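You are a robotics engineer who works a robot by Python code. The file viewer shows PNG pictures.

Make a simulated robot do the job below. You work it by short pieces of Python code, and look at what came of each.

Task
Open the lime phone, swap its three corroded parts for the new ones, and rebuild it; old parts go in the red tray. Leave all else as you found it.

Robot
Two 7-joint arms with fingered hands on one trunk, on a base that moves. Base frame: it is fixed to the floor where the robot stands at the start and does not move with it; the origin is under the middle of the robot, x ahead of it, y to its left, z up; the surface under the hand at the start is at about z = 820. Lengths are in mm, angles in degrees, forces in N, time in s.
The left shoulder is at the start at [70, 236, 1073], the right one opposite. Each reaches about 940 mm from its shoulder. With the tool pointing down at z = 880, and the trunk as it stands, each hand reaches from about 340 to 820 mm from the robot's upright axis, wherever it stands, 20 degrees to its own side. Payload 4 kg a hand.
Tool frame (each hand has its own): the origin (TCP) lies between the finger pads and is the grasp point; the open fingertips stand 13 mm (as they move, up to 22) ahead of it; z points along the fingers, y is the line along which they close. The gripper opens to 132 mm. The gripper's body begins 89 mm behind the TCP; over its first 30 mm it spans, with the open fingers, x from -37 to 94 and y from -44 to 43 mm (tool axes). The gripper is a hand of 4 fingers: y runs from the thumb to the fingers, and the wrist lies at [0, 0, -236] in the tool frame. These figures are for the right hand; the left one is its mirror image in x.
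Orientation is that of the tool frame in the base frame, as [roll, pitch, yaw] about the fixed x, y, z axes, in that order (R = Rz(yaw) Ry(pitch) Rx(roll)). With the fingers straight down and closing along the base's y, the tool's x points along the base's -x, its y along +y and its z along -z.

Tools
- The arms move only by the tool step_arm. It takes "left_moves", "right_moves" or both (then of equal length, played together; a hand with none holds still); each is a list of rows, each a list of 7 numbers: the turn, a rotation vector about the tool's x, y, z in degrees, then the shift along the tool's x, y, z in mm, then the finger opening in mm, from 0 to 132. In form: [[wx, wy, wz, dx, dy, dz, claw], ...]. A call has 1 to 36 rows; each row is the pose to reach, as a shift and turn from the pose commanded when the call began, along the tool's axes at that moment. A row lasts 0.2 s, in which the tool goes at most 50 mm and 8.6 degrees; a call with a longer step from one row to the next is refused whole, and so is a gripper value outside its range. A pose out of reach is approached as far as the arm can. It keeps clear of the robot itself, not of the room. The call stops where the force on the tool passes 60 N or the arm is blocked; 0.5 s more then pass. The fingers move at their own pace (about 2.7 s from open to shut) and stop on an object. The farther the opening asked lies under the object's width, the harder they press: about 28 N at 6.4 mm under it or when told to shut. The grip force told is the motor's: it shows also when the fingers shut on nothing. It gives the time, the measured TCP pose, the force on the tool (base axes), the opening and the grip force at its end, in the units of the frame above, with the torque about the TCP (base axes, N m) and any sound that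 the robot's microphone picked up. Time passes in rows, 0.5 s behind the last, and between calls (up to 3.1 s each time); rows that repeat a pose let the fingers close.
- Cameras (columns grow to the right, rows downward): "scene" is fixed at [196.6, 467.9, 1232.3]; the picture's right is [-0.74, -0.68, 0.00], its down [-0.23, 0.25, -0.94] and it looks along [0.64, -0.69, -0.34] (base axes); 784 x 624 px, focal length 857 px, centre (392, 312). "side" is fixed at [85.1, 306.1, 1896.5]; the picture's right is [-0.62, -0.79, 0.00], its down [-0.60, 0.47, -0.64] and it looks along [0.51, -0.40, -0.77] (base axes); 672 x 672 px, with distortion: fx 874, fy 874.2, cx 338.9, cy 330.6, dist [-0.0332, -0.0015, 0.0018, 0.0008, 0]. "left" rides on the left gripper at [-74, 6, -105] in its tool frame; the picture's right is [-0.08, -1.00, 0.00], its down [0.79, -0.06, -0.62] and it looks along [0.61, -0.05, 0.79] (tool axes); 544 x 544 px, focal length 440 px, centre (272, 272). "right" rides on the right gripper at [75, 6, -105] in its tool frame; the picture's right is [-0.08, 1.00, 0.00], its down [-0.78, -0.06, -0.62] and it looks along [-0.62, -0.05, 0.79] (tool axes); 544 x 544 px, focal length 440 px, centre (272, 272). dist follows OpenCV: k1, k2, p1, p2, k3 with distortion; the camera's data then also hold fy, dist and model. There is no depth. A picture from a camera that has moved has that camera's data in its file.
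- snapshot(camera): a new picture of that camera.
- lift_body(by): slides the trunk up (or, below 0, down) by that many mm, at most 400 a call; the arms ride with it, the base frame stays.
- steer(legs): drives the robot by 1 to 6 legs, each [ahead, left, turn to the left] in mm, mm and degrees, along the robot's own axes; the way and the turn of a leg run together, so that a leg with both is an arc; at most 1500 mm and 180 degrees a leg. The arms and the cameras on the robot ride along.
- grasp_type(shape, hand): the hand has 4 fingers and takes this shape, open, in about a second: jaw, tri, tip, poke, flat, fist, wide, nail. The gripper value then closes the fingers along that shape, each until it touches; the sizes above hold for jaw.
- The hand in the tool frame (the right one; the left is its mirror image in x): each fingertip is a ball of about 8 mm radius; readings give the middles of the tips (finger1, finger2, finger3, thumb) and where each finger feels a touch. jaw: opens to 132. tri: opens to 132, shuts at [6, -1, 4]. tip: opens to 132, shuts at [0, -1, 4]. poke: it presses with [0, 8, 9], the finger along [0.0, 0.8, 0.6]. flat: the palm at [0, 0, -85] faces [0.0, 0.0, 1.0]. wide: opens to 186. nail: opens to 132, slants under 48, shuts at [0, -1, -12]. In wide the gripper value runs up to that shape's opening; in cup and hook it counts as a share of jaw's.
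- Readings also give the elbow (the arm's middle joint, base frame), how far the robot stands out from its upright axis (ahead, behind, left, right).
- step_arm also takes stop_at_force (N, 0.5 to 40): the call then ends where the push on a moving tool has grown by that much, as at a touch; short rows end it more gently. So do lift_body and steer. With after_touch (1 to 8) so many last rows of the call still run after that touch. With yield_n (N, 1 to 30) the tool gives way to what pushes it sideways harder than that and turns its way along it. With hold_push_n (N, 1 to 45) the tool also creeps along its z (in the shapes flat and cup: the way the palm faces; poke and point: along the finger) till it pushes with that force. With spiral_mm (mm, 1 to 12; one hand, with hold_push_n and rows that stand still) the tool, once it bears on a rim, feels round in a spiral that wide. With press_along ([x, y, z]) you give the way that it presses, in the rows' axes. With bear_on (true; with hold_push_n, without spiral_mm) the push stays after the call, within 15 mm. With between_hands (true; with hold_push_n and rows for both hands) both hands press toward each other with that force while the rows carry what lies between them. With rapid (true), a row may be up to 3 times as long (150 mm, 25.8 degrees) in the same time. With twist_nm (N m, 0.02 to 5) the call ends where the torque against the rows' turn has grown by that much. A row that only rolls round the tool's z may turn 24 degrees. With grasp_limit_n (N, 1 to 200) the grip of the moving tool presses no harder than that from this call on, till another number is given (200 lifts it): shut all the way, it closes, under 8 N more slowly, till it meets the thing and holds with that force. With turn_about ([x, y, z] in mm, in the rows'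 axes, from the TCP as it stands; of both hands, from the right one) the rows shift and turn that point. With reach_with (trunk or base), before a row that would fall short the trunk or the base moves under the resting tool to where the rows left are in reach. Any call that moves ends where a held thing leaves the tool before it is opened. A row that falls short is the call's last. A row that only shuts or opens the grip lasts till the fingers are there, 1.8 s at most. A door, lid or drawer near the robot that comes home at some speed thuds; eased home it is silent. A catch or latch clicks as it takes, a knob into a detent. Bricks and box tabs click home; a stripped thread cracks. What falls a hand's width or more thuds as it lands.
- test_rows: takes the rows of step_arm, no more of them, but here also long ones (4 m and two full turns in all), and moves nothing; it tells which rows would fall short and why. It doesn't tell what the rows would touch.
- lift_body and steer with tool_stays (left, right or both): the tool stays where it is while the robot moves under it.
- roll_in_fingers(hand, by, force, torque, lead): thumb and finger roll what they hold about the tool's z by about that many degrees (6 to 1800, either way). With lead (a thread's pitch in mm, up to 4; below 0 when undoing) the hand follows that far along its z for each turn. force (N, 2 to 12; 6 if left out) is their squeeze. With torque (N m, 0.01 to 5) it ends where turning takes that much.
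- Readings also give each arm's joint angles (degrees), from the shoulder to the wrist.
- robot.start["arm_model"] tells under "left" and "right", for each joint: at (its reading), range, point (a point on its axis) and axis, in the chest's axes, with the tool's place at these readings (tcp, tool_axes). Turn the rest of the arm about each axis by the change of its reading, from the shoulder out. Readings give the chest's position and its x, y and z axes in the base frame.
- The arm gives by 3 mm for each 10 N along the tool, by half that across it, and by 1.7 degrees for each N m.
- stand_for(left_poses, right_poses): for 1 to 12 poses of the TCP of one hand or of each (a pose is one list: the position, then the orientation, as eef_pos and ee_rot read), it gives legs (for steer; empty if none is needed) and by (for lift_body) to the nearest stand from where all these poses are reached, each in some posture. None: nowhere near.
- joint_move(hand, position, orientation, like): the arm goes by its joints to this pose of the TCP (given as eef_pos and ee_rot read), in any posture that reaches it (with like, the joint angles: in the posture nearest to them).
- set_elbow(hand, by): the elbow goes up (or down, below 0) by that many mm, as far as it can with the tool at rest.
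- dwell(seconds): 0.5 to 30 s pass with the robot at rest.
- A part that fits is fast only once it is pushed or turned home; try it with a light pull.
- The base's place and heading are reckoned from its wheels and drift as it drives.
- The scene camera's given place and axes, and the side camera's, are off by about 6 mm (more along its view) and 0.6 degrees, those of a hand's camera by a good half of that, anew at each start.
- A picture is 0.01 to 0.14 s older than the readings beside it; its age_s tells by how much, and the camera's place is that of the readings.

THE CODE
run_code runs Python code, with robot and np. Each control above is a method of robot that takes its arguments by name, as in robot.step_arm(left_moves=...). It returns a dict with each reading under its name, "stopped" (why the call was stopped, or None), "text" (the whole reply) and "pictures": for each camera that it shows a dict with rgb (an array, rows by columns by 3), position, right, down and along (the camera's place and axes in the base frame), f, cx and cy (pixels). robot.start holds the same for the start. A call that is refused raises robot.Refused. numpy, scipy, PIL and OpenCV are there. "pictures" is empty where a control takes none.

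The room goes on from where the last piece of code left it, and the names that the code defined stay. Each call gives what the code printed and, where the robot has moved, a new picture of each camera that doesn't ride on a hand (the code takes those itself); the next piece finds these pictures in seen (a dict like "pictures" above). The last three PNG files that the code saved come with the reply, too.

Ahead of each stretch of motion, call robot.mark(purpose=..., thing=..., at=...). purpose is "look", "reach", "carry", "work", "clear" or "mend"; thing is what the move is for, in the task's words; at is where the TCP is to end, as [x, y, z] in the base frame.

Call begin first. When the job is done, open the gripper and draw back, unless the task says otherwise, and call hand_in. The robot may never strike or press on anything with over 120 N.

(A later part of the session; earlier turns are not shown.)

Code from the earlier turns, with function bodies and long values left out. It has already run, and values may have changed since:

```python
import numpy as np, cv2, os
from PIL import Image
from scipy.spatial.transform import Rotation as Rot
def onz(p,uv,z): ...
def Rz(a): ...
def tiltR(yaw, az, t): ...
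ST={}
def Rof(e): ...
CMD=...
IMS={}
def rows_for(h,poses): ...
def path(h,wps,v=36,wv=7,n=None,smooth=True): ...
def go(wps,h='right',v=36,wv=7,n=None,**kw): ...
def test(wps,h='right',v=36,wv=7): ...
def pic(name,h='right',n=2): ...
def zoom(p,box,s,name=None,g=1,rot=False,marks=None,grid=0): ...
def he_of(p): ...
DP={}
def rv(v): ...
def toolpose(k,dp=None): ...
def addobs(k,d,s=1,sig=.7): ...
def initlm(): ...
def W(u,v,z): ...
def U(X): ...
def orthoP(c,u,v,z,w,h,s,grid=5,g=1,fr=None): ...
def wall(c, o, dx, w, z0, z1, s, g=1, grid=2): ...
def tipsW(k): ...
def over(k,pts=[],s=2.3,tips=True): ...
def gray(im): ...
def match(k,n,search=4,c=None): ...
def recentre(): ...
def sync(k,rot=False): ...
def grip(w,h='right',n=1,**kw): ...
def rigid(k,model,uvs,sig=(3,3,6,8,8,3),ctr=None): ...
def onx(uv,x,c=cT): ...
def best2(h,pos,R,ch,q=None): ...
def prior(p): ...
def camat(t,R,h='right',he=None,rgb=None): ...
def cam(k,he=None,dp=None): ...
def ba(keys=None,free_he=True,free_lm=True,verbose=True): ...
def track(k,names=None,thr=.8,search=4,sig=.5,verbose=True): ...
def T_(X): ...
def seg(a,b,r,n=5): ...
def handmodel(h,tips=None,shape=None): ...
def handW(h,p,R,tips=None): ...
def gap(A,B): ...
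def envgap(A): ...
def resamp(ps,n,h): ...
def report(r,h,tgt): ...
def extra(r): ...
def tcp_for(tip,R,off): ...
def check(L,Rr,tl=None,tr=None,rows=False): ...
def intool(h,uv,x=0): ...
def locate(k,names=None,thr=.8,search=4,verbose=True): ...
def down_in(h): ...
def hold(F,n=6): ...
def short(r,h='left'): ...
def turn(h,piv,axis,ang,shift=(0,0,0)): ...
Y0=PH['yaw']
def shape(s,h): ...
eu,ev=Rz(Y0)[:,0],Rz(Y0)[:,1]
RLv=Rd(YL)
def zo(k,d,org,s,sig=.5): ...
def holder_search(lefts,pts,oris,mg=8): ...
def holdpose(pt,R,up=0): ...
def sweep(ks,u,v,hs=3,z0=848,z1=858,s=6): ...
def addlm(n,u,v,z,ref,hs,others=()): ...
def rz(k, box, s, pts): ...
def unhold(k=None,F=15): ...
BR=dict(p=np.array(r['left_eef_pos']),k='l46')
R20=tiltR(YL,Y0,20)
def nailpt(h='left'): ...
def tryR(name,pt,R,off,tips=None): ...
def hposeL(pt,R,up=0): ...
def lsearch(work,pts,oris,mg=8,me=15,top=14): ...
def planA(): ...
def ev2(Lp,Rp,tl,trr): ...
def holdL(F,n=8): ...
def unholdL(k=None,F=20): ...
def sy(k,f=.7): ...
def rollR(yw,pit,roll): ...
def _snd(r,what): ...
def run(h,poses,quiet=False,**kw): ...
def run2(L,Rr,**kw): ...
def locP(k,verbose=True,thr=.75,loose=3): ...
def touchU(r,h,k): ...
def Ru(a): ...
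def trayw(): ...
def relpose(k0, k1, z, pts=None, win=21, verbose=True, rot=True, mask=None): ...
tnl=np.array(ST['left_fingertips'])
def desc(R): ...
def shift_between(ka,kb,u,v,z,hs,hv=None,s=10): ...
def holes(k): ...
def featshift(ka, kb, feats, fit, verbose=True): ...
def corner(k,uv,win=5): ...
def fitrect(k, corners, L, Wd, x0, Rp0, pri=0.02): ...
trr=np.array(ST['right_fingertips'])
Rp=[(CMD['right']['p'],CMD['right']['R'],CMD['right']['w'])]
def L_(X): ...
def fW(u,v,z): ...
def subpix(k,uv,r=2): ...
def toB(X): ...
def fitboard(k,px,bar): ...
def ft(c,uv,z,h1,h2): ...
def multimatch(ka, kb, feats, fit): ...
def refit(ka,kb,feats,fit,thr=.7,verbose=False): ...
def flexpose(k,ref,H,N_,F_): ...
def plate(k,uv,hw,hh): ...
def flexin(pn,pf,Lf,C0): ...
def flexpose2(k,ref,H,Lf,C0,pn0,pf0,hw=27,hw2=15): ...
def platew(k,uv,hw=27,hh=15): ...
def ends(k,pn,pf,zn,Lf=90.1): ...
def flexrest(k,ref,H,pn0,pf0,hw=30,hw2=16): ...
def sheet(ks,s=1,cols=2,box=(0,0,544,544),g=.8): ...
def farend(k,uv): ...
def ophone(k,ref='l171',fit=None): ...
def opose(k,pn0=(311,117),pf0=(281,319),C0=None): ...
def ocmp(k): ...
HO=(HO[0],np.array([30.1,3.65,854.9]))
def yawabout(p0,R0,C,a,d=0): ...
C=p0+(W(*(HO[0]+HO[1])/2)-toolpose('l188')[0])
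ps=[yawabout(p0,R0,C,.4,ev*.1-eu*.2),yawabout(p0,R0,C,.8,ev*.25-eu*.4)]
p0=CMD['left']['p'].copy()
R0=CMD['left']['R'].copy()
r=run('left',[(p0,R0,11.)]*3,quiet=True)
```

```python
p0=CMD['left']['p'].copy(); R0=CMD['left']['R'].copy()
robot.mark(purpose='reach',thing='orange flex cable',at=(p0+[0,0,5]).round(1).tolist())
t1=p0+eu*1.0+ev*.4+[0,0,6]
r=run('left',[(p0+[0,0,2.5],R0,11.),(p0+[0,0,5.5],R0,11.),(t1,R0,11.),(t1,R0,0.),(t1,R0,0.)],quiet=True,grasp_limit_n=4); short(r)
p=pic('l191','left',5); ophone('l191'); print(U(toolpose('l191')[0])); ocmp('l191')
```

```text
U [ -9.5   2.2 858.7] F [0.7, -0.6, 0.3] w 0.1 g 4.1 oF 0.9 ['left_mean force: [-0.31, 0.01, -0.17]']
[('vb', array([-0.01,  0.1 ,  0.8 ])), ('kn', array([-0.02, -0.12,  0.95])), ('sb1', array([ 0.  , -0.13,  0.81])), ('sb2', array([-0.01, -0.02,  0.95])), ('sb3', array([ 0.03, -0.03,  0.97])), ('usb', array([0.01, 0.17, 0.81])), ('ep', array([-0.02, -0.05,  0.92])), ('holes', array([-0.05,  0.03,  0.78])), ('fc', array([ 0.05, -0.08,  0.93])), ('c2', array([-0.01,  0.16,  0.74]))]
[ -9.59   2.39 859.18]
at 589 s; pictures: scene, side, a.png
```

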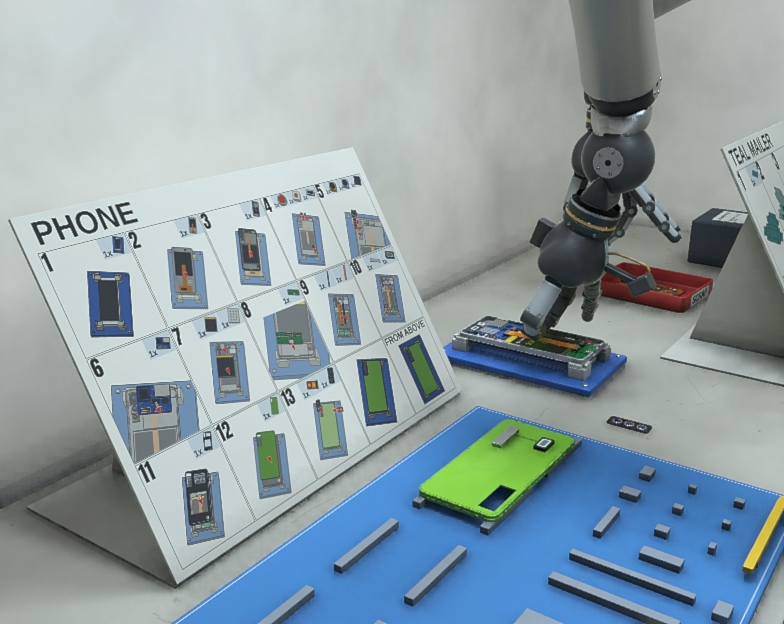

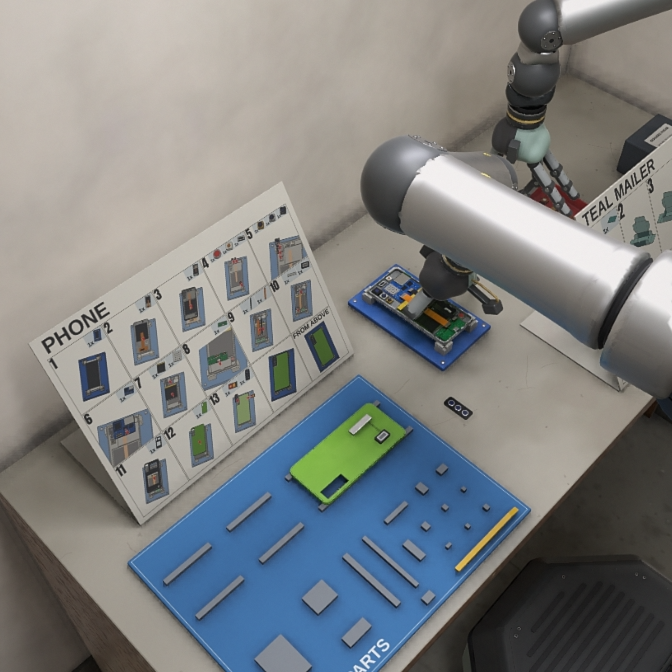

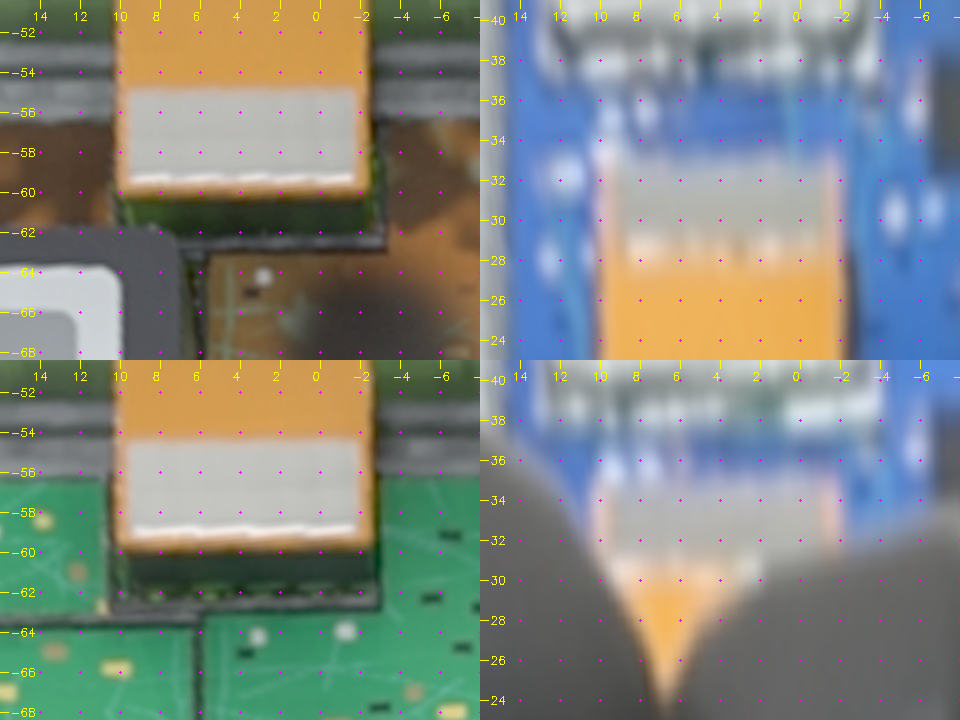

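```python
p0=CMD['left']['p'].copy(); R0=CMD['left']['R'].copy()
robot.mark(purpose='work',thing='orange flex cable',at=(p0+[0,0,-4]).round(1).tolist())
r=run('left',[(p0,R0,0.)]*9,quiet=True,hold_push_n=3.5,press_along=down_in('left')); short(r)
p=pic('l192','left',5); ophone('l192'); print(U(toolpose('l192')[0])); ocmp('l192')
```

```text
!!!! heard: snap
U [-10.7   2.  853.3] F [-0.1, -0.1, 2.4] w 0.1 g 3.6 oF 0.2 ['left_mean force: [-0.16, 0.04, 1.04]', 'heard: snap']
[('kn', array([-0.04, -0.07,  0.95])), ('sb1', array([-0.03, -0.08,  0.98])), ('sb2', array([ 0.02, -0.07,  0.95])), ('sb3', array([ 0.05, -0.06,  0.97])), ('usb', array([0.  , 0.22, 0.84])), ('ep', array([-0.  , -0.02,  0.91])), ('holes', array([-0.02,  0.01,  0.82])), ('fc', array([0.02, 0.01, 0.94])), ('c2', array([-0.04,  0.17,  0.75]))]
[ -9.8    2.79 852.78]
at 592 s; pictures: scene, side, a.png
```

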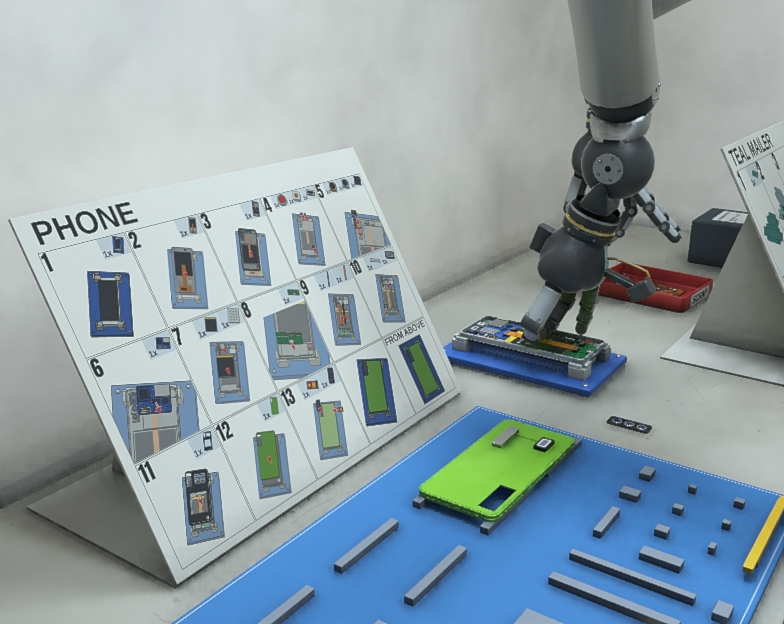

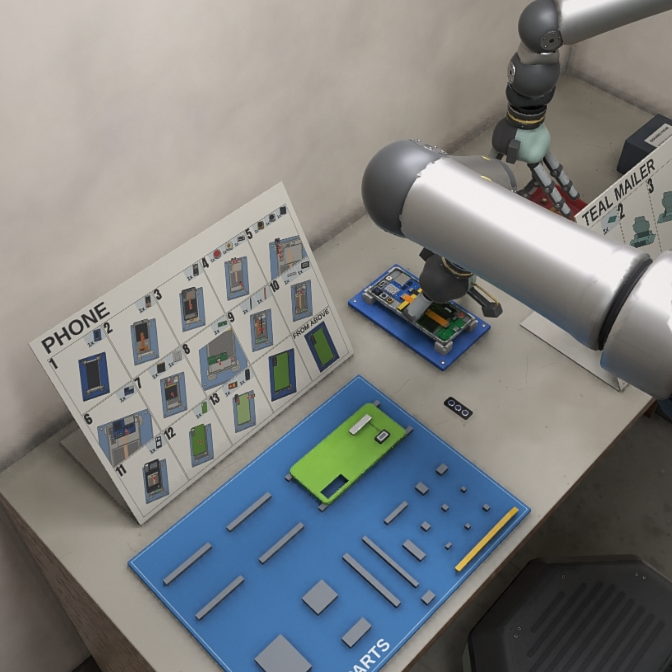

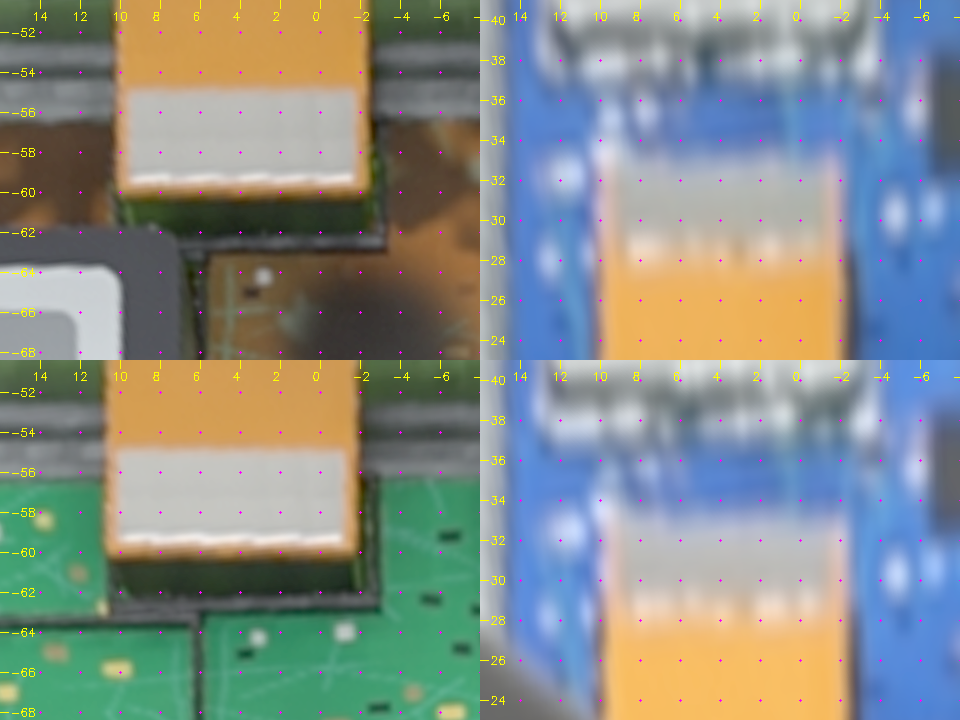

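```python
Image.fromarray(sheet(['l35','l38','l40','l42','l44','l46'],cols=2)).save('a.png')
for k in ['l%d'%i for i in range(33,50)]:
    if k in IMS: print(k,U(toolpose(k)[0]).round(1),U(IMS[k]['meas'][0]).round(1),IMS[k]['tips'][[1,3]].round(1).tolist(),k in DP, Rot.from_matrix(Rz(-Y0)@toolpose(k)[1]).as_euler('xyz',degrees=True).round(1))
print(BR, Rot.from_matrix(Rz(-Y0)@BR['R']).as_euler('xyz',degrees=True).round(1), Rot.from_matrix(Rz(-Y0)@RLv).as_euler('xyz',degrees=True).round(1), Rot.from_matrix(Rz(-Y0)@R20).as_euler('xyz',degrees=True).round(1))
```

```text
l33 [-15.9   2.1 904.7] [-15.1   2.4 904. ] [[0.2, 29.6, -11.0], [0.1, -32.4, -12.9]] True [180.    0.    0.2]
l34 [ 26.4  31.5 892.1] [ 25.5  32.  890.7] [[0.5, 21.1, -10.6], [-0.1, -24.0, -12.9]] True [-179.8    0.1   75.9]
l35 [ 30.   -6.1 863.8] [ 29.   -5.8 862.7] [[-0.6, 10.4, -11.4], [-0.3, -14.8, -13.0]] True [-179.9   -0.1   89.8]
l36 [ 32.7  -4.8 854.4] [ 31.8  -4.1 853.3] [[0.3, 12.0, -10.4], [0.1, -13.9, -12.1]] True [-179.9   -0.2   89.8]
l37 [ 32.   -4.7 851.1] [ 30.9  -5.3 850.2] [[0.3, 12.0, -10.4], [-0.1, -13.7, -13.8]] True [-179.9   -0.1   89.8]
l38 [ 32.2  -5.2 851.5] [ 30.9  -5.5 850.3] [[0.3, 8.6, -11.1], [-0.4, -11.7, -13.5]] True [-179.9   -0.1   89.8]
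l39 [ 32.   -4.5 854.7] [ 32.6  -4.3 852.8] [[-0.2, 6.3, -11.3], [-0.1, -8.6, -13.8]] True [-179.9   -0.1   89.8]
l40 [ 33.1  -4.1 866.6] [ 33.2  -2.9 866.2] [[0.6, 21.0, -11.1], [0.6, -22.6, -13.4]] True [179.9  -0.1  89.9]
l41 [ 25.7  -5.8 862. ] [ 25.1  -7.5 861.3] [[0.2, 27.2, -9.8], [0.4, -29.3, -12.6]] True [-179.9    0.1    0.1]
l42 [ 28.   -6.4 853. ] [ 28.6  -7.3 851.1] [[0.9, 28.3, -10.4], [0.4, -29.3, -12.6]] True [-179.9    0.1    0.1]
l43 [ 27.9  -5.1 851.6] [ 27.8  -4.6 851.1] [[0.3, 25.8, -10.8], [-0.2, -27.4, -11.2]] True [-179.9    0.1    0.1]
l44 [ 28.3  -5.1 859. ] [ 28.7  -5.8 858. ] [[-0.1, 24.4, -10.7], [0.1, -25.9, -12.3]] True [-179.8    0.1    0.1]
l45 [-82.8 222.6 850.2] [-83.1 222.7 849.3] [[-0.1, 24.4, -10.7], [0.1, -25.9, -12.3]] False [-179.9    0.     0.1]
l46 [-82.9 223.6 841.8] [-82.7 223.5 841.1] [[-0.1, 24.4, -10.7], [0.1, -25.9, -12.3]] False [-179.9    0.     0.1]
l47 [-82.9 223.8 854.5] [-82.8 224.4 853.3] [[-0.3, 31.2, -9.3], [-0.5, -30.4, -12.0]] False [-179.9    0.     0.1]
l48 [-82.9 223.8 854.5] [-82.8 224.4 853.3] [[-0.3, 31.2, -9.3], [-0.5, -30.4, -12.0]] False [-179.9    0.     0.1]
l49 [-83.  221.2 847.8] [-82.4 221.7 847.1] [[0.0, 16.1, -10.3], [0.1, -17.7, -12.1]] False [177.1   0.    0.1]
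Traceback (most recent call last):
  File "code338", line 4, in <module>
    print(BR, Rot.from_matrix(Rz(-Y0)@BR['R']).as_euler('xyz',degrees=True).round(1), Rot.from_matrix(Rz(-Y0)@RLv).as_euler('xyz',degrees=True).round(1), Rot.from_matrix(Rz(-Y0)@R20).as_euler('xyz',degrees=True).round(1))
                                      ~~^^^^^
KeyError: 'R'
at 592 s; pictures: a.png
```

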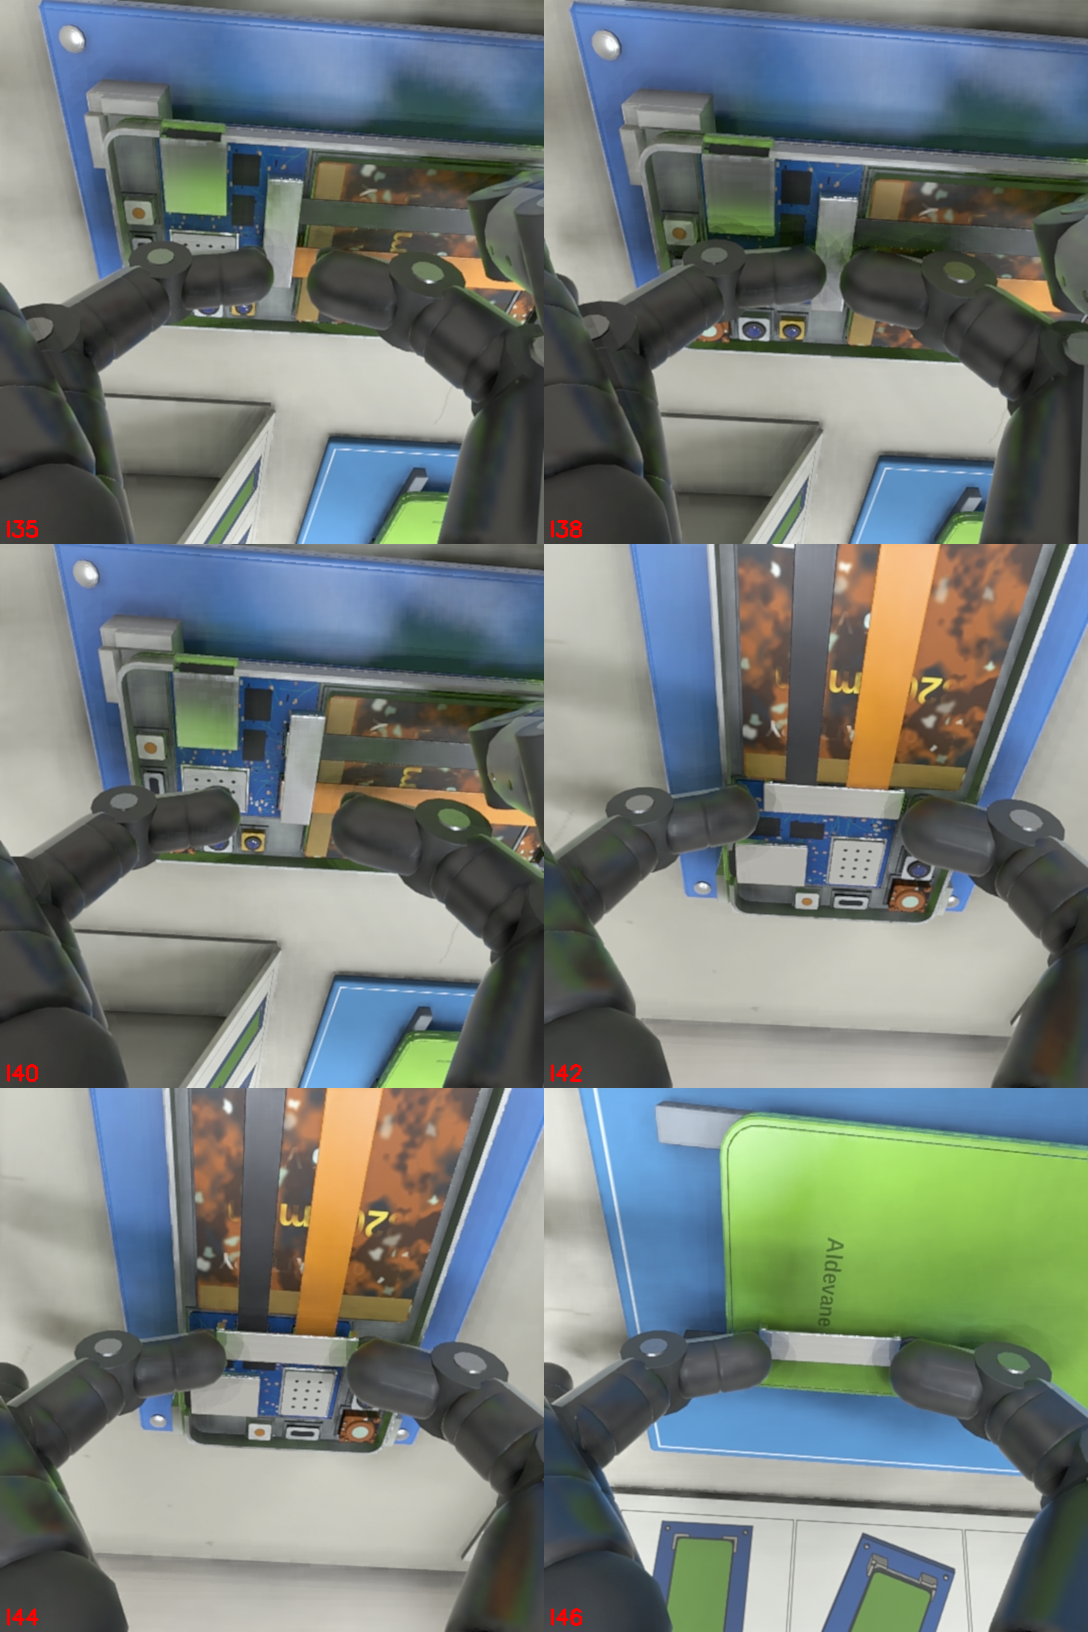

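```python
print(BR)
for k in ['l%d'%i for i in range(49,57)]+['l%d'%i for i in range(88,96)]:
    if k in IMS: print(k,U(toolpose(k)[0]).round(1),U(IMS[k]['meas'][0]).round(1),IMS[k]['tips'][[1,3]].round(1).tolist(),k in DP, Rot.from_matrix(Rz(-Y0)@toolpose(k)[1]).as_euler('xyz',degrees=True).round(1))
Image.fromarray(sheet(['l47','l49','l50','l51','l93','l94'],cols=2)).save('a.png')
```

```text
{'p': array([ 629.5, -174.3,  841.1]), 'k': 'l46'}
l49 [-83.  221.2 847.8] [-82.4 221.7 847.1] [[0.0, 16.1, -10.3], [0.1, -17.7, -12.1]] False [177.1   0.    0.1]
l50 [-83.  221.7 843.9] [-82.8 221.7 843.3] [[0.4, 17.3, -9.6], [0.2, -18.4, -12.6]] False [177.2  -0.    0.1]
l51 [-83.2 220.  843.7] [-82.9 219.5 843.4] [[0.4, 21.5, -10.8], [0.3, -23.2, -13.1]] False [177.2  -0.    0.1]
l52 [-83.8 221.3 858.2] [-83.4 220.3 857.8] [[0.4, 21.5, -10.8], [0.6, -22.3, -12.2]] False [-180.    -0.2    0.1]
l53 [-14.4   5.2 860.9] [-13.3   5.4 858.9] [[0.2, 13.2, -11.1], [-0.6, -15.2, -12.7]] True [-180.    -0.1    0.1]
l54 [-13.3   2.  851.6] [-12.3   1.8 851.4] [[0.2, 13.2, -11.1], [-0.6, -15.2, -12.7]] True [-180.    -0.1    0.1]
l55 [-14.    4.5 851.6] [-13.4   4.8 850.2] [[0.0, 13.2, -10.3], [0.2, -14.4, -13.2]] True [177.2  -0.1   0.2]
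l56 [-14.1   3.1 851.5] [-14.1   3.7 850.6] [[-0.5, 12.9, -11.0], [0.2, -15.2, -12.1]] True [-179.9   -0.2    0.1]
l88 [-69.2  15.4 867. ] [-69.5  16.4 866.5] [[-0.1, 10.8, 5.3], [-0.3, -12.7, 2.5]] True [-179.8  -20.1    0.3]
l89 [-69.9  15.3 867.7] [-69.9  15.8 867.5] [[-0.3, 10.3, 5.7], [-0.7, -12.0, 3.4]] True [-179.9  -20.     0.3]
l90 [-69.4  15.3 869.5] [-69.4  15.8 867.9] [[0.4, 10.0, 5.2], [-0.7, -12.0, 3.4]] True [-179.8  -20.     0.3]
l91 [-69.9  15.2 876.4] [-69.1  16.1 875.7] [[0.4, 10.0, 5.2], [0.2, -11.6, 3.7]] True [-179.9  -19.9    0.3]
l92 [-120.4  221.2  863.1] [-120.8  220.7  861.7] [[-0.3, 9.5, 5.5], [-0.2, -12.5, 3.7]] False [-180.   -19.9    0.3]
l93 [-119.7  221.3  858.8] [-119.8  221.   858.4] [[-0.3, 9.5, 5.5], [-0.2, -12.5, 3.7]] False [-180.   -19.9    0.3]
l94 [-120.9  222.1  868. ] [-121.1  222.7  867.2] [[0.0, 11.7, 4.9], [0.4, -13.7, 3.9]] False [-180.   -19.9    0.3]
l95 [ 17.1   2.4 874.6] [ 16.6   3.2 873.8] [[0.3, 10.9, -32.8], [-0.2, 0.1, 4.3]] True [-169.5   10.7   91.5]
at 592 s; pictures: a.png
```

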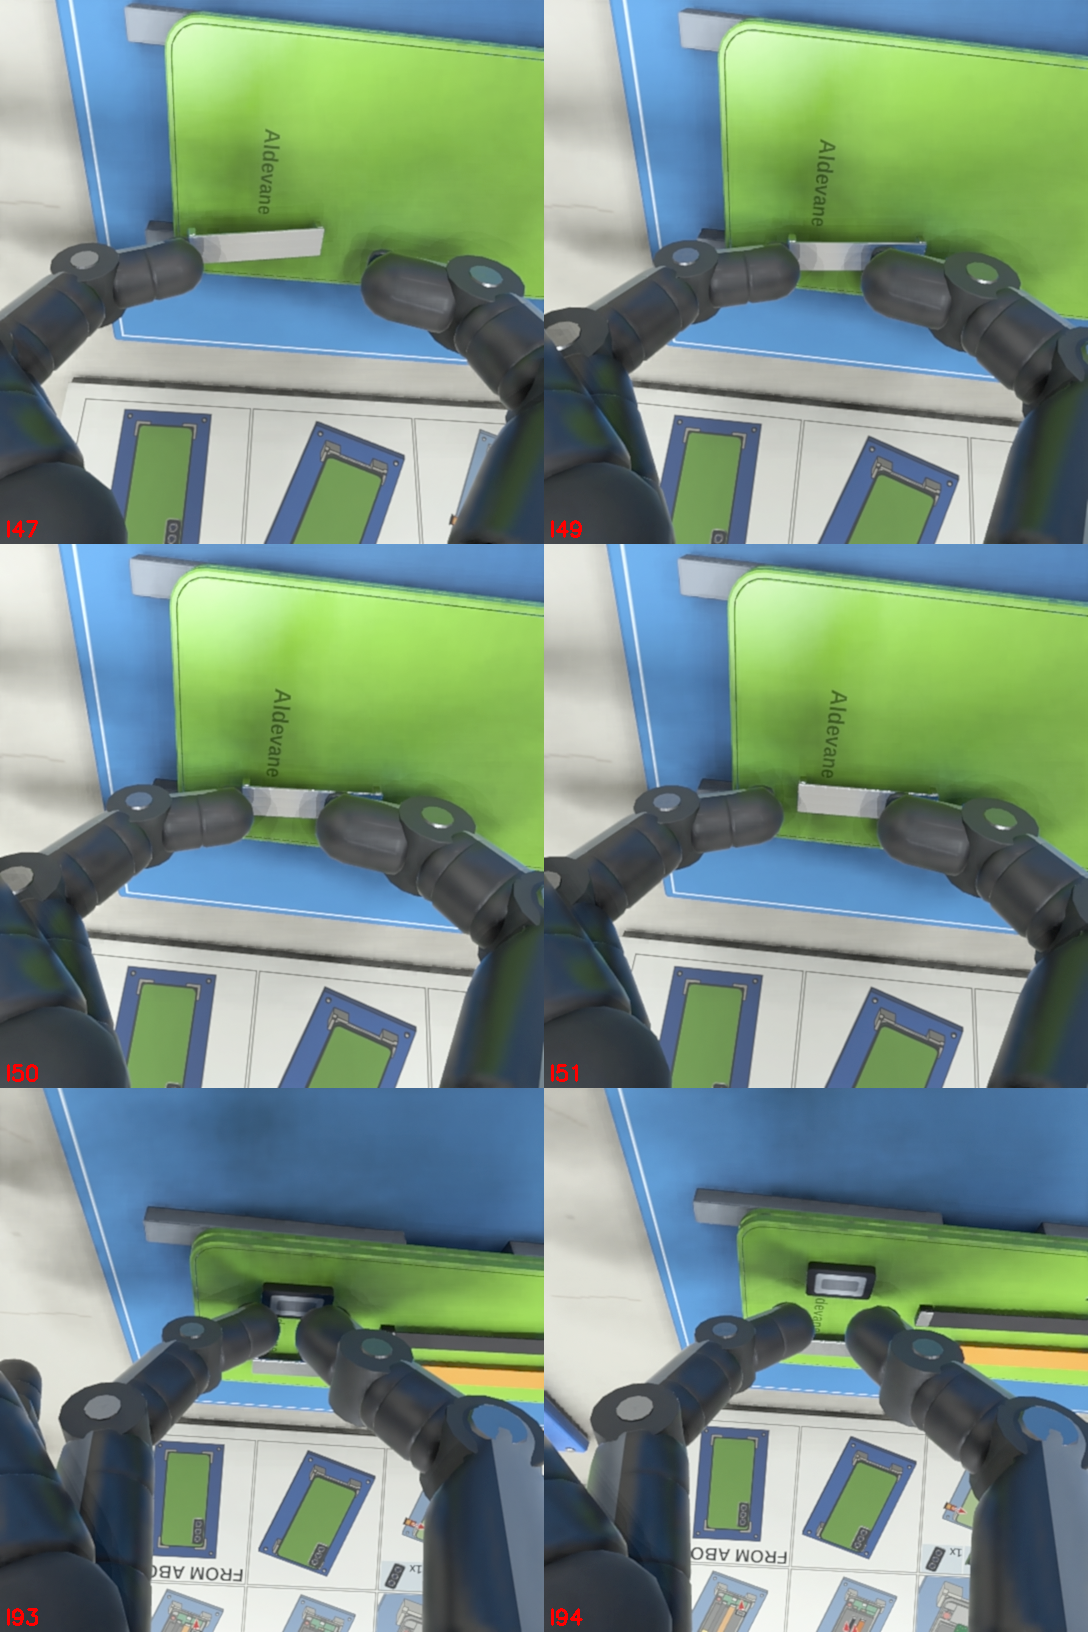

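```python
c=cam('l52'); 
p0=np.array(ST['left_eef_pos']); R0=CMD['left']['R'].copy()
tgt=W(-83.6,232,852)
Lp=path('left',[(p0+[0,0,14],R0,0),(W(-30,50,888),tiltR(Y0+180,Y0,12),25),(W(-80,215,878),RLv,42),(W(-83.6,231,862),RLv,42),(tgt,RLv,42)])
print(len(Lp)); ok=check(Lp,Rp,tnl,trr,rows=True)
if ok:
    robot.mark(purpose='reach',thing='metal bracket',at=tgt.round(1).tolist())
    r=run('left',Lp+[Lp[-1]],quiet=True,grasp_limit_n=15); short(r)
    p=pic('l193','left',4); Image.fromarray(zoom(p,(130,100,450,360),3,g=.8,grid=20)).save('a.png')
```

```text
10
rows 10 hand gap min 141 end 361 env L 77 R 140
['every row is in reach']
U [-83.1 233.  850.4] F [0.2, 0.4, 0.6] w 41.1 g 0.0 oF 0.2 []
at 595 s; pictures: scene, side, a.png
```

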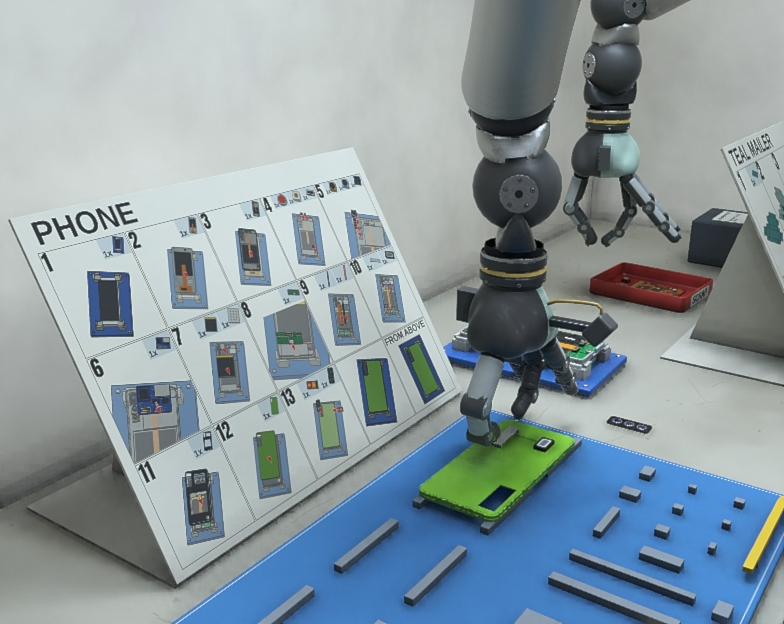

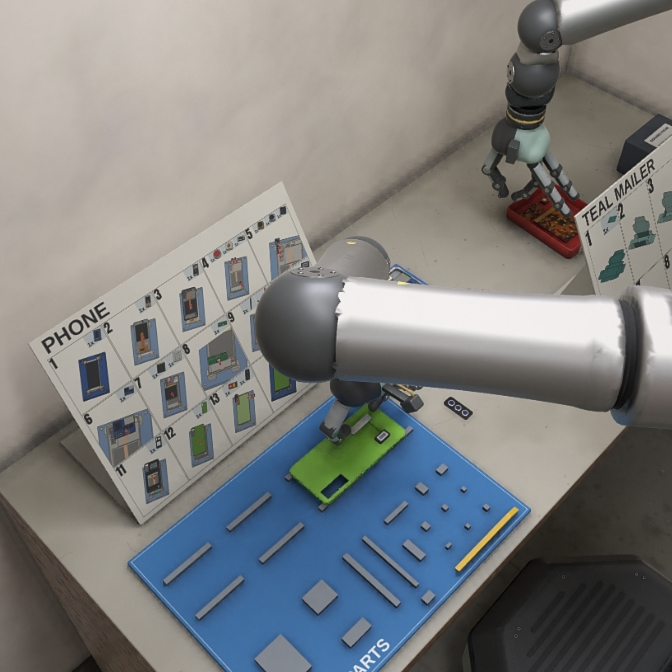

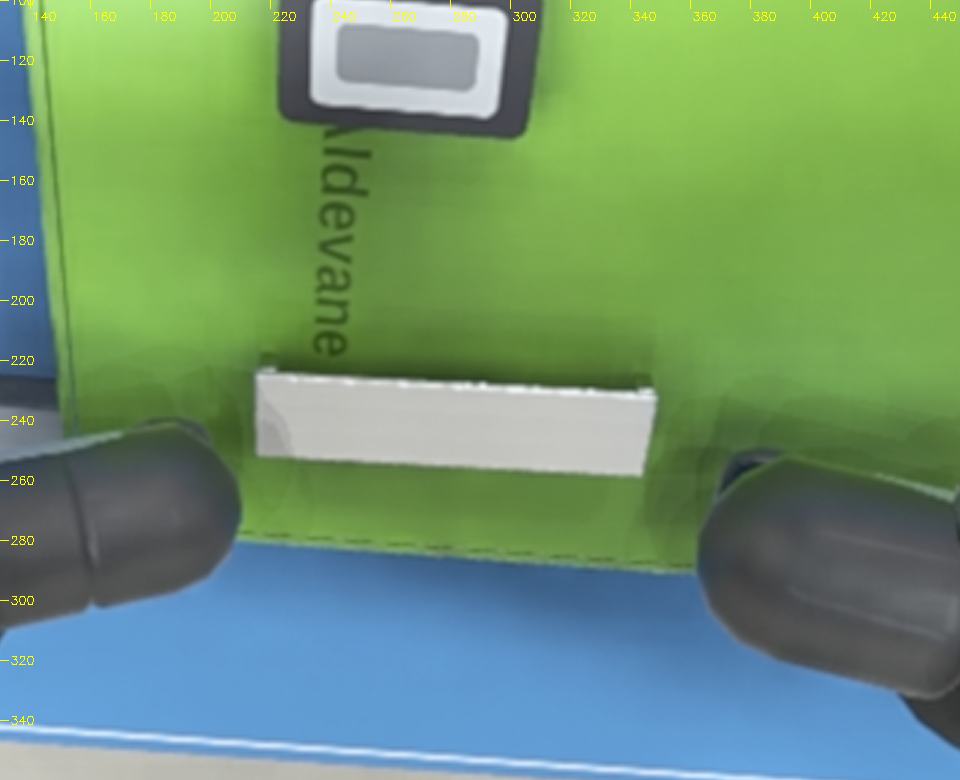

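```python
Image.fromarray(np.vstack([zoom(IMS['l193'],(200,210,360,270),6,g=.9,grid=10),zoom(IMS['l44'],(200,225,360,285),6,g=.7,grid=10),zoom(IMS['l43'],(200,225,360,285),6,g=.7,grid=10)])).save('a.png')
Image.fromarray(np.hstack([zoom(IMS['l35'],(245,165,325,305),6,g=.7,grid=10),zoom(IMS['l36'],(245,175,325,315),6,g=.7,grid=10)])).save('b.png')
c=cam('l193'); t,R=toolpose('l193'); print(U(t))
for z in (844,845,846,847):
    P=[U(onz(c,uv,z)) for uv in [(215.5,225),(348.5,231.5),(344,259),(215.5,252)]]; print(z,np.round(P,2)[:,:2].tolist(),np.linalg.norm(P[0]-P[1]).round(2),np.linalg.norm(P[2]-P[3]).round(2),np.mean(P,0).round(2))
```

```text
[-83.72 232.55 851.64]
844 [[-86.67, 211.46], [-87.59, 251.94], [-77.17, 252.43], [-76.62, 211.45]] 40.49 40.99 [-82.02 231.82 844.  ]
845 [[-87.31, 211.57], [-88.22, 251.69], [-77.89, 252.18], [-77.35, 211.55]] 40.14 40.63 [-82.69 231.75 845.  ]
846 [[-87.94, 211.67], [-88.85, 251.44], [-78.61, 251.92], [-78.07, 211.66]] 39.78 40.27 [-83.37 231.67 846.  ]
847 [[-88.58, 211.78], [-89.47, 251.19], [-79.33, 251.67], [-78.8, 211.76]] 39.42 39.91 [-84.04 231.6  847.  ]
at 595 s; pictures: a.png, b.png
```

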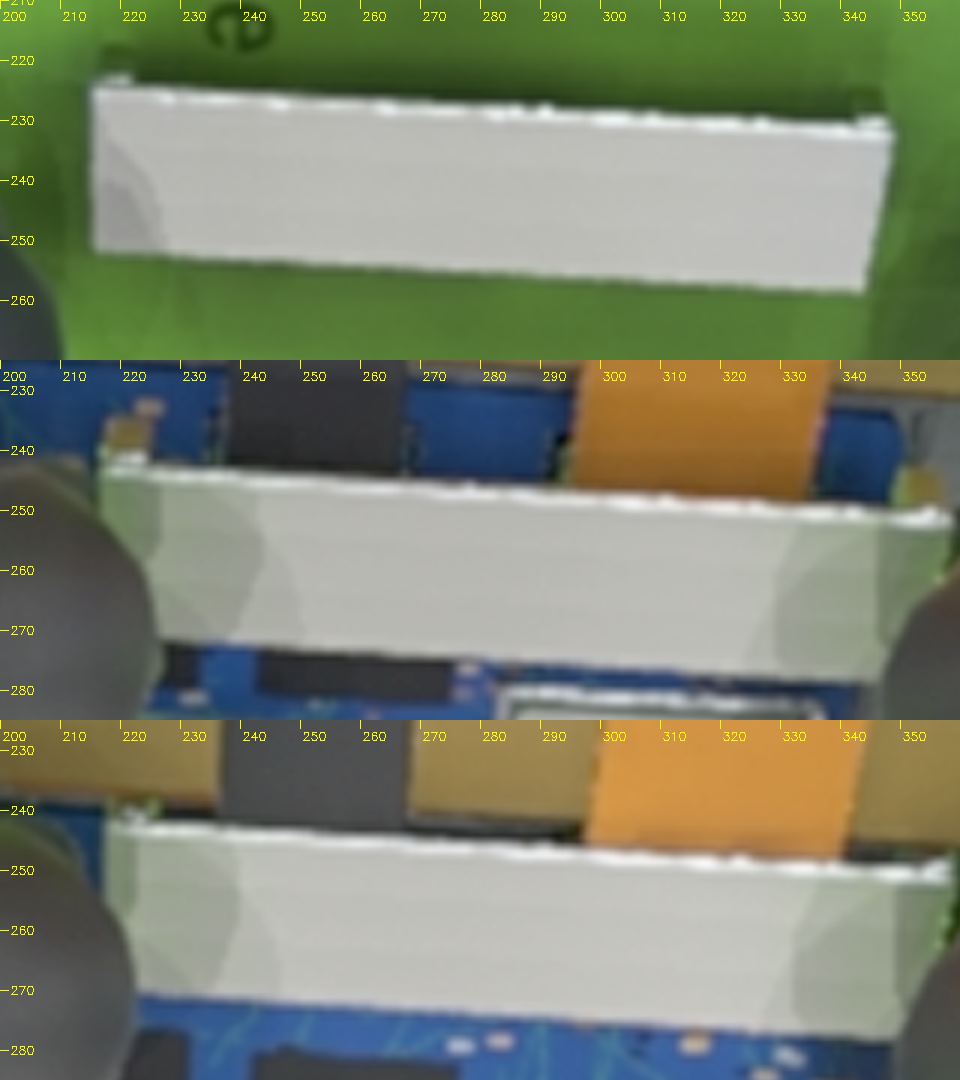

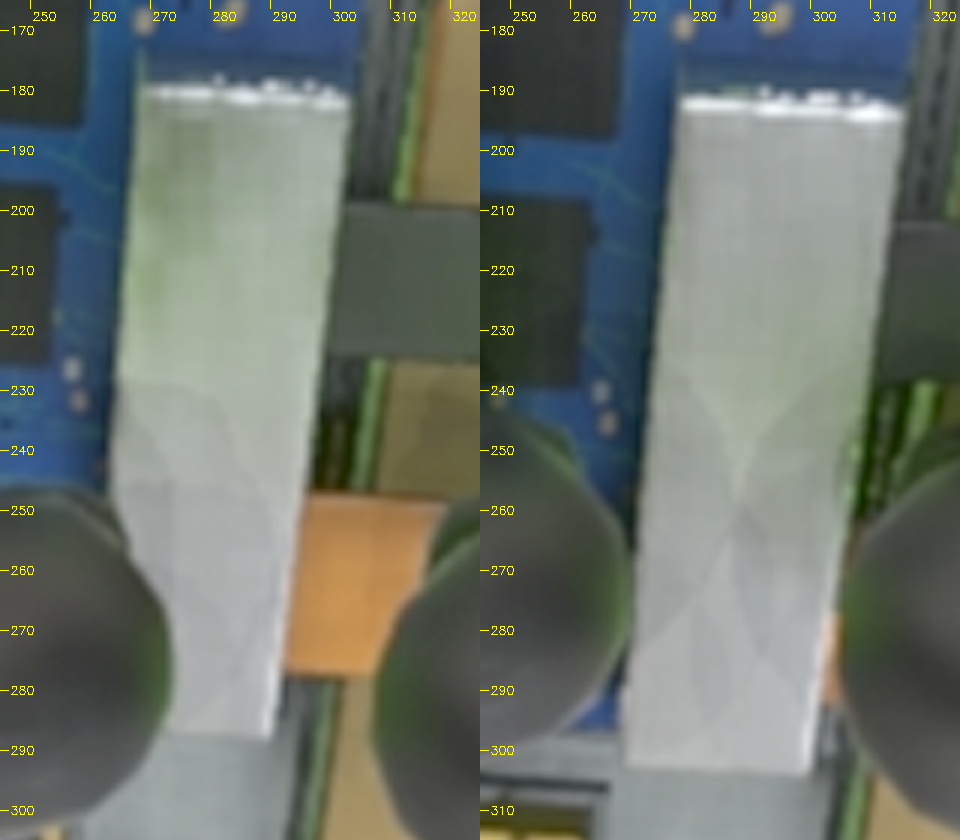

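```python
RBr=Rz(.9)@RLv
tgt=W(-83.4,230.3,840.8)
robot.mark(purpose='reach',thing='metal bracket',at=tgt.round(1).tolist())
r=run('left',[(W(-83.4,230.3,847.5),RBr,42.),(W(-83.4,230.3,843.5),RBr,42.),(tgt,RBr,42.),(tgt,RBr,42.)],quiet=True,stop_at_force=3); short(r)
k='l194'; p=pic(k,'left',4); print(U(toolpose(k)[0]))
c0=cam('l193'); FB={'bl':ft(c0,(218,238),846.2,8,4),'br':ft(c0,(344,245),846.2,8,4),'sp':ft(c0,(265,120),846,9,13),'tx':ft(c0,(243,180),842.3,10,4)}
multimatch('l193',k,FB,list(FB))
Image.fromarray(zoom(p,(130,100,450,360),3,g=.8,grid=20)).save('a.png')
```

```text
U [-83.5 230.1 839.3] F [0.4, 0.3, -0.6] w 41.1 g 0.0 oF 0.2 []
[-83.4  230.33 840.18]
  bl * [ 0.03 -0.    0.92]
  br * [-0.02 -0.02  0.91]
  sp * [-0.01  0.    0.98]
  tx * [0.02 0.01 0.98]
l194 tool [-83.36 229.38 840.09] ref [-83.72 232.55 851.64] rot [0.02 0.12 0.82]
at 596 s; pictures: scene, side, a.png
```

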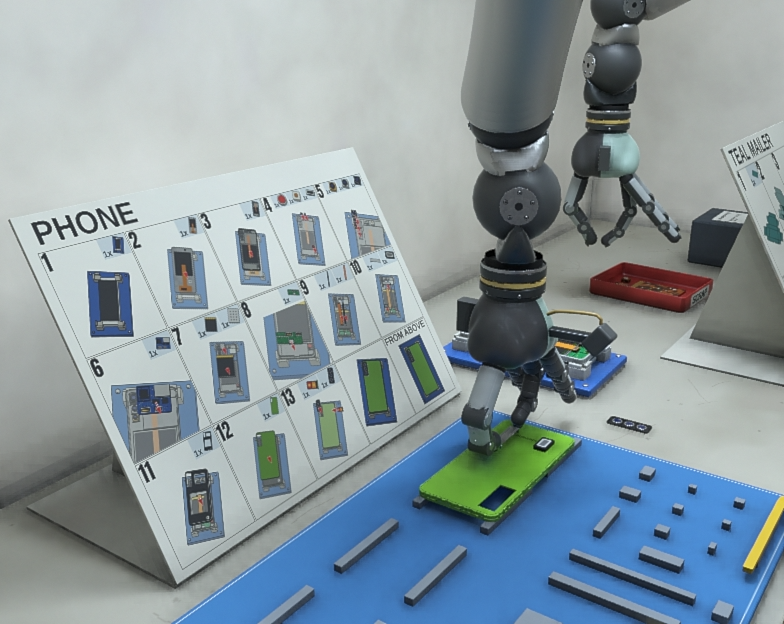

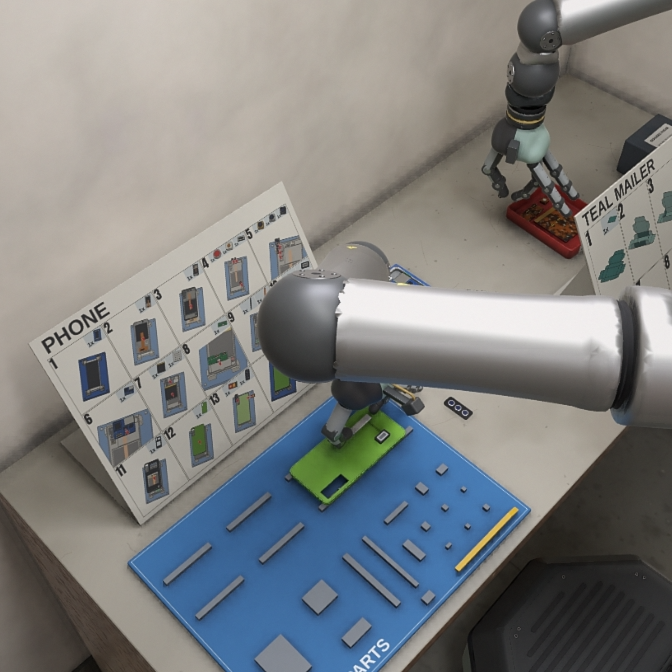

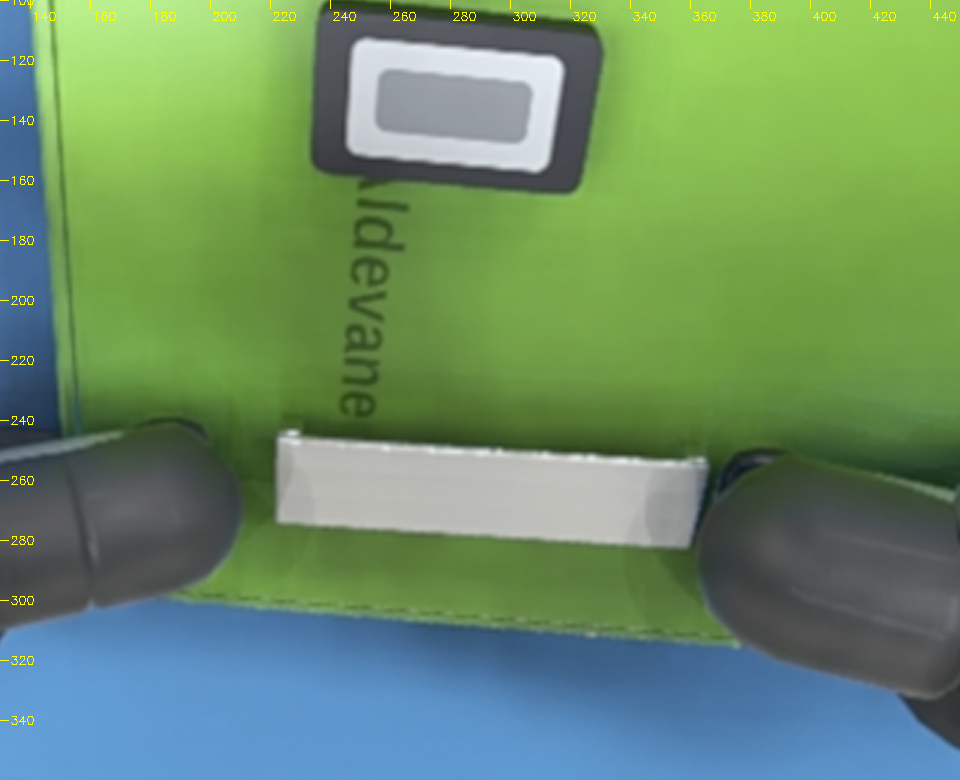

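```python
tgt=W(-83.4,231.4,841.5)
r=run('left',[(tgt,RBr,38.)]+[(tgt,RBr,25.)]*4,quiet=True,grasp_limit_n=1.8); short(r)
k='l195'; p=pic(k,'left',4)
multimatch('l193',k,FB,['sp','tx'])
Image.fromarray(zoom(p,(180,210,400,330),4.5,g=.8,grid=10)).save('a.png')
```

```text
U [-82.5 231.7 841.2] F [0.4, 0.3, 1.1] w 32.8 g 1.7 oF -0.5 ['left_mean force: [0.07, 0.49, 0.93]', 'left_touch: [-, [0.5, 19.4, -4.6], -, [-1.0, -20.6, -3.2]]']
  bl  [-0.08  0.35  0.49]
  br  [-0.26  0.45  0.68]
  sp * [-0.    0.    0.99]
  tx * [-0.   -0.    0.98]
l195 tool [-83.41 230.78 841.2 ] ref [-83.72 232.55 851.64] rot [0.09 0.14 0.79]
at 597 s; pictures: scene, side, a.png
```

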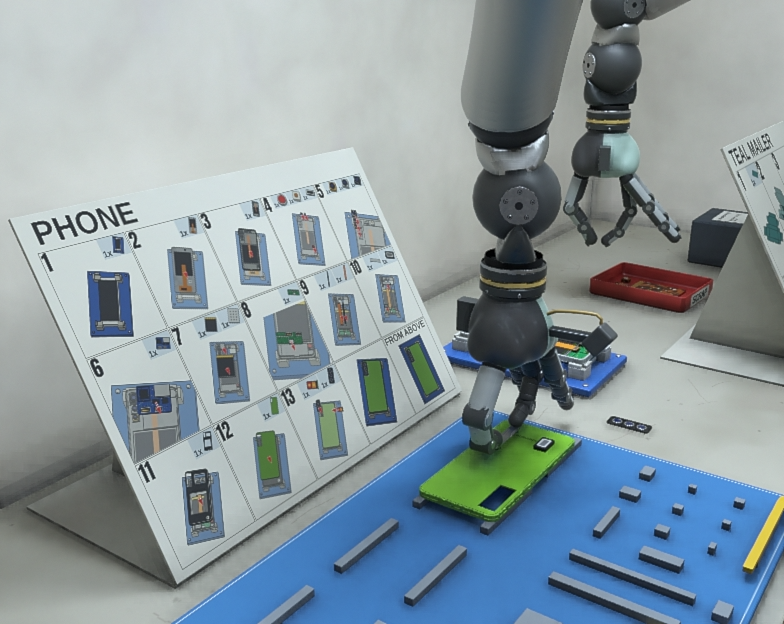

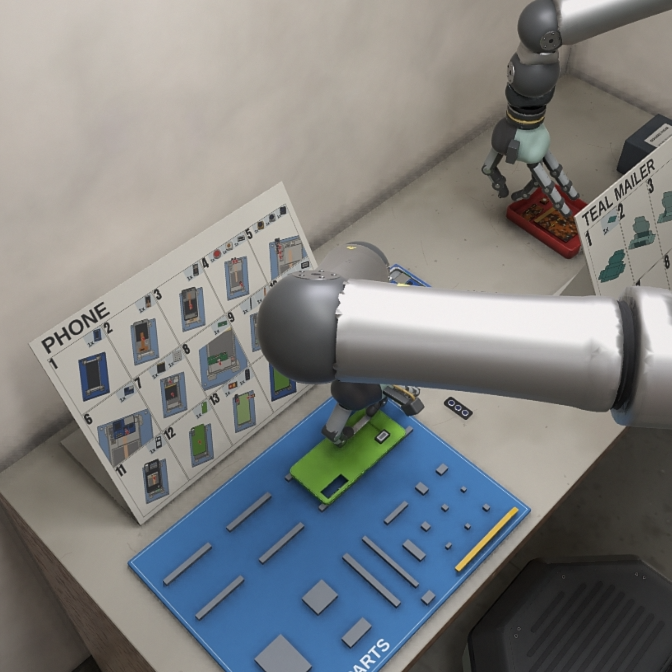

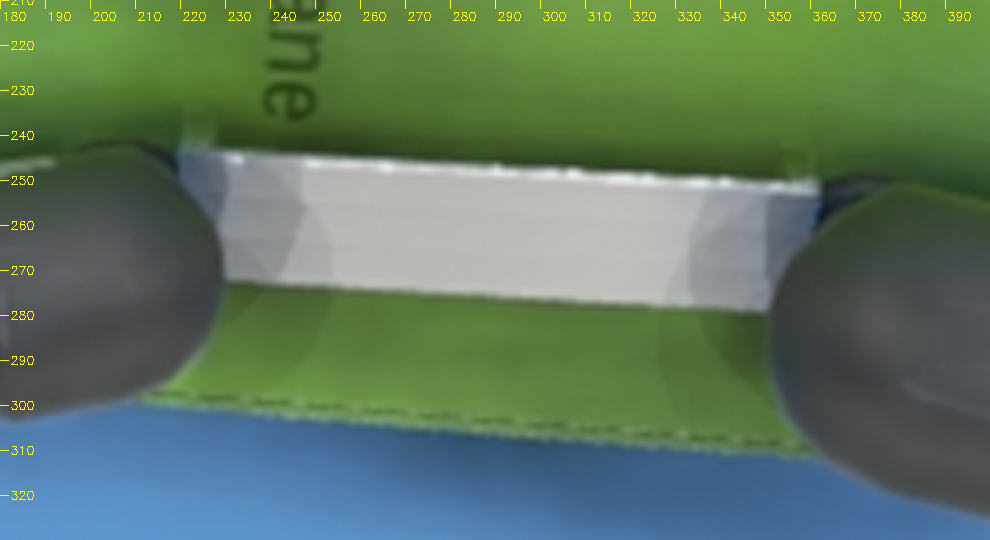

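```python
for k,P in [('l35',[(267.5,180.7),(303.3,182.3),(290.3,288)]),('l36',[(278.3,192.2),(315.8,194.3),(300.3,304),(268.8,302.7)])]:
    c=cam(k); print(k,[U(onz(c,uv,855.6))[:2].round(2).tolist() for uv in P])
rows=[]
for ks in [('l35','l36'),('l44','l191')]:
    rows.append(np.hstack([orthoP(cam(k),38,-6,851.4 ,60,44,8,grid=5,g=.7) for k in ks]))
Image.fromarray(np.vstack(rows)).save('a.png')
t,R=toolpose('l195'); c=cam('l195')
BH=[R.T@(onz(c,uv,846.2)-t) for uv in [(219.5,243.5),(362,251.5)]]; print(BH,np.linalg.norm(BH[0]-BH[1]))
print([ (R.T@(onz(c,uv,846.2)-t)).round(2) for uv in [(232,272.3),(348,279)]])
```

```text
l35 [[36.37, -24.62], [26.21, -24.9], [26.0, 14.51]]
l36 [[36.21, -24.92], [26.25, -25.04], [25.94, 14.36], [36.04, 14.57]]
[array([-5.09, 18.63, -5.06]), array([ -5.47, -21.25,  -4.89])] 39.88714023954214
[array([ 4.78, 14.98, -5.08]), array([  4.63, -19.14,  -4.94])]
at 597 s; pictures: a.png
```

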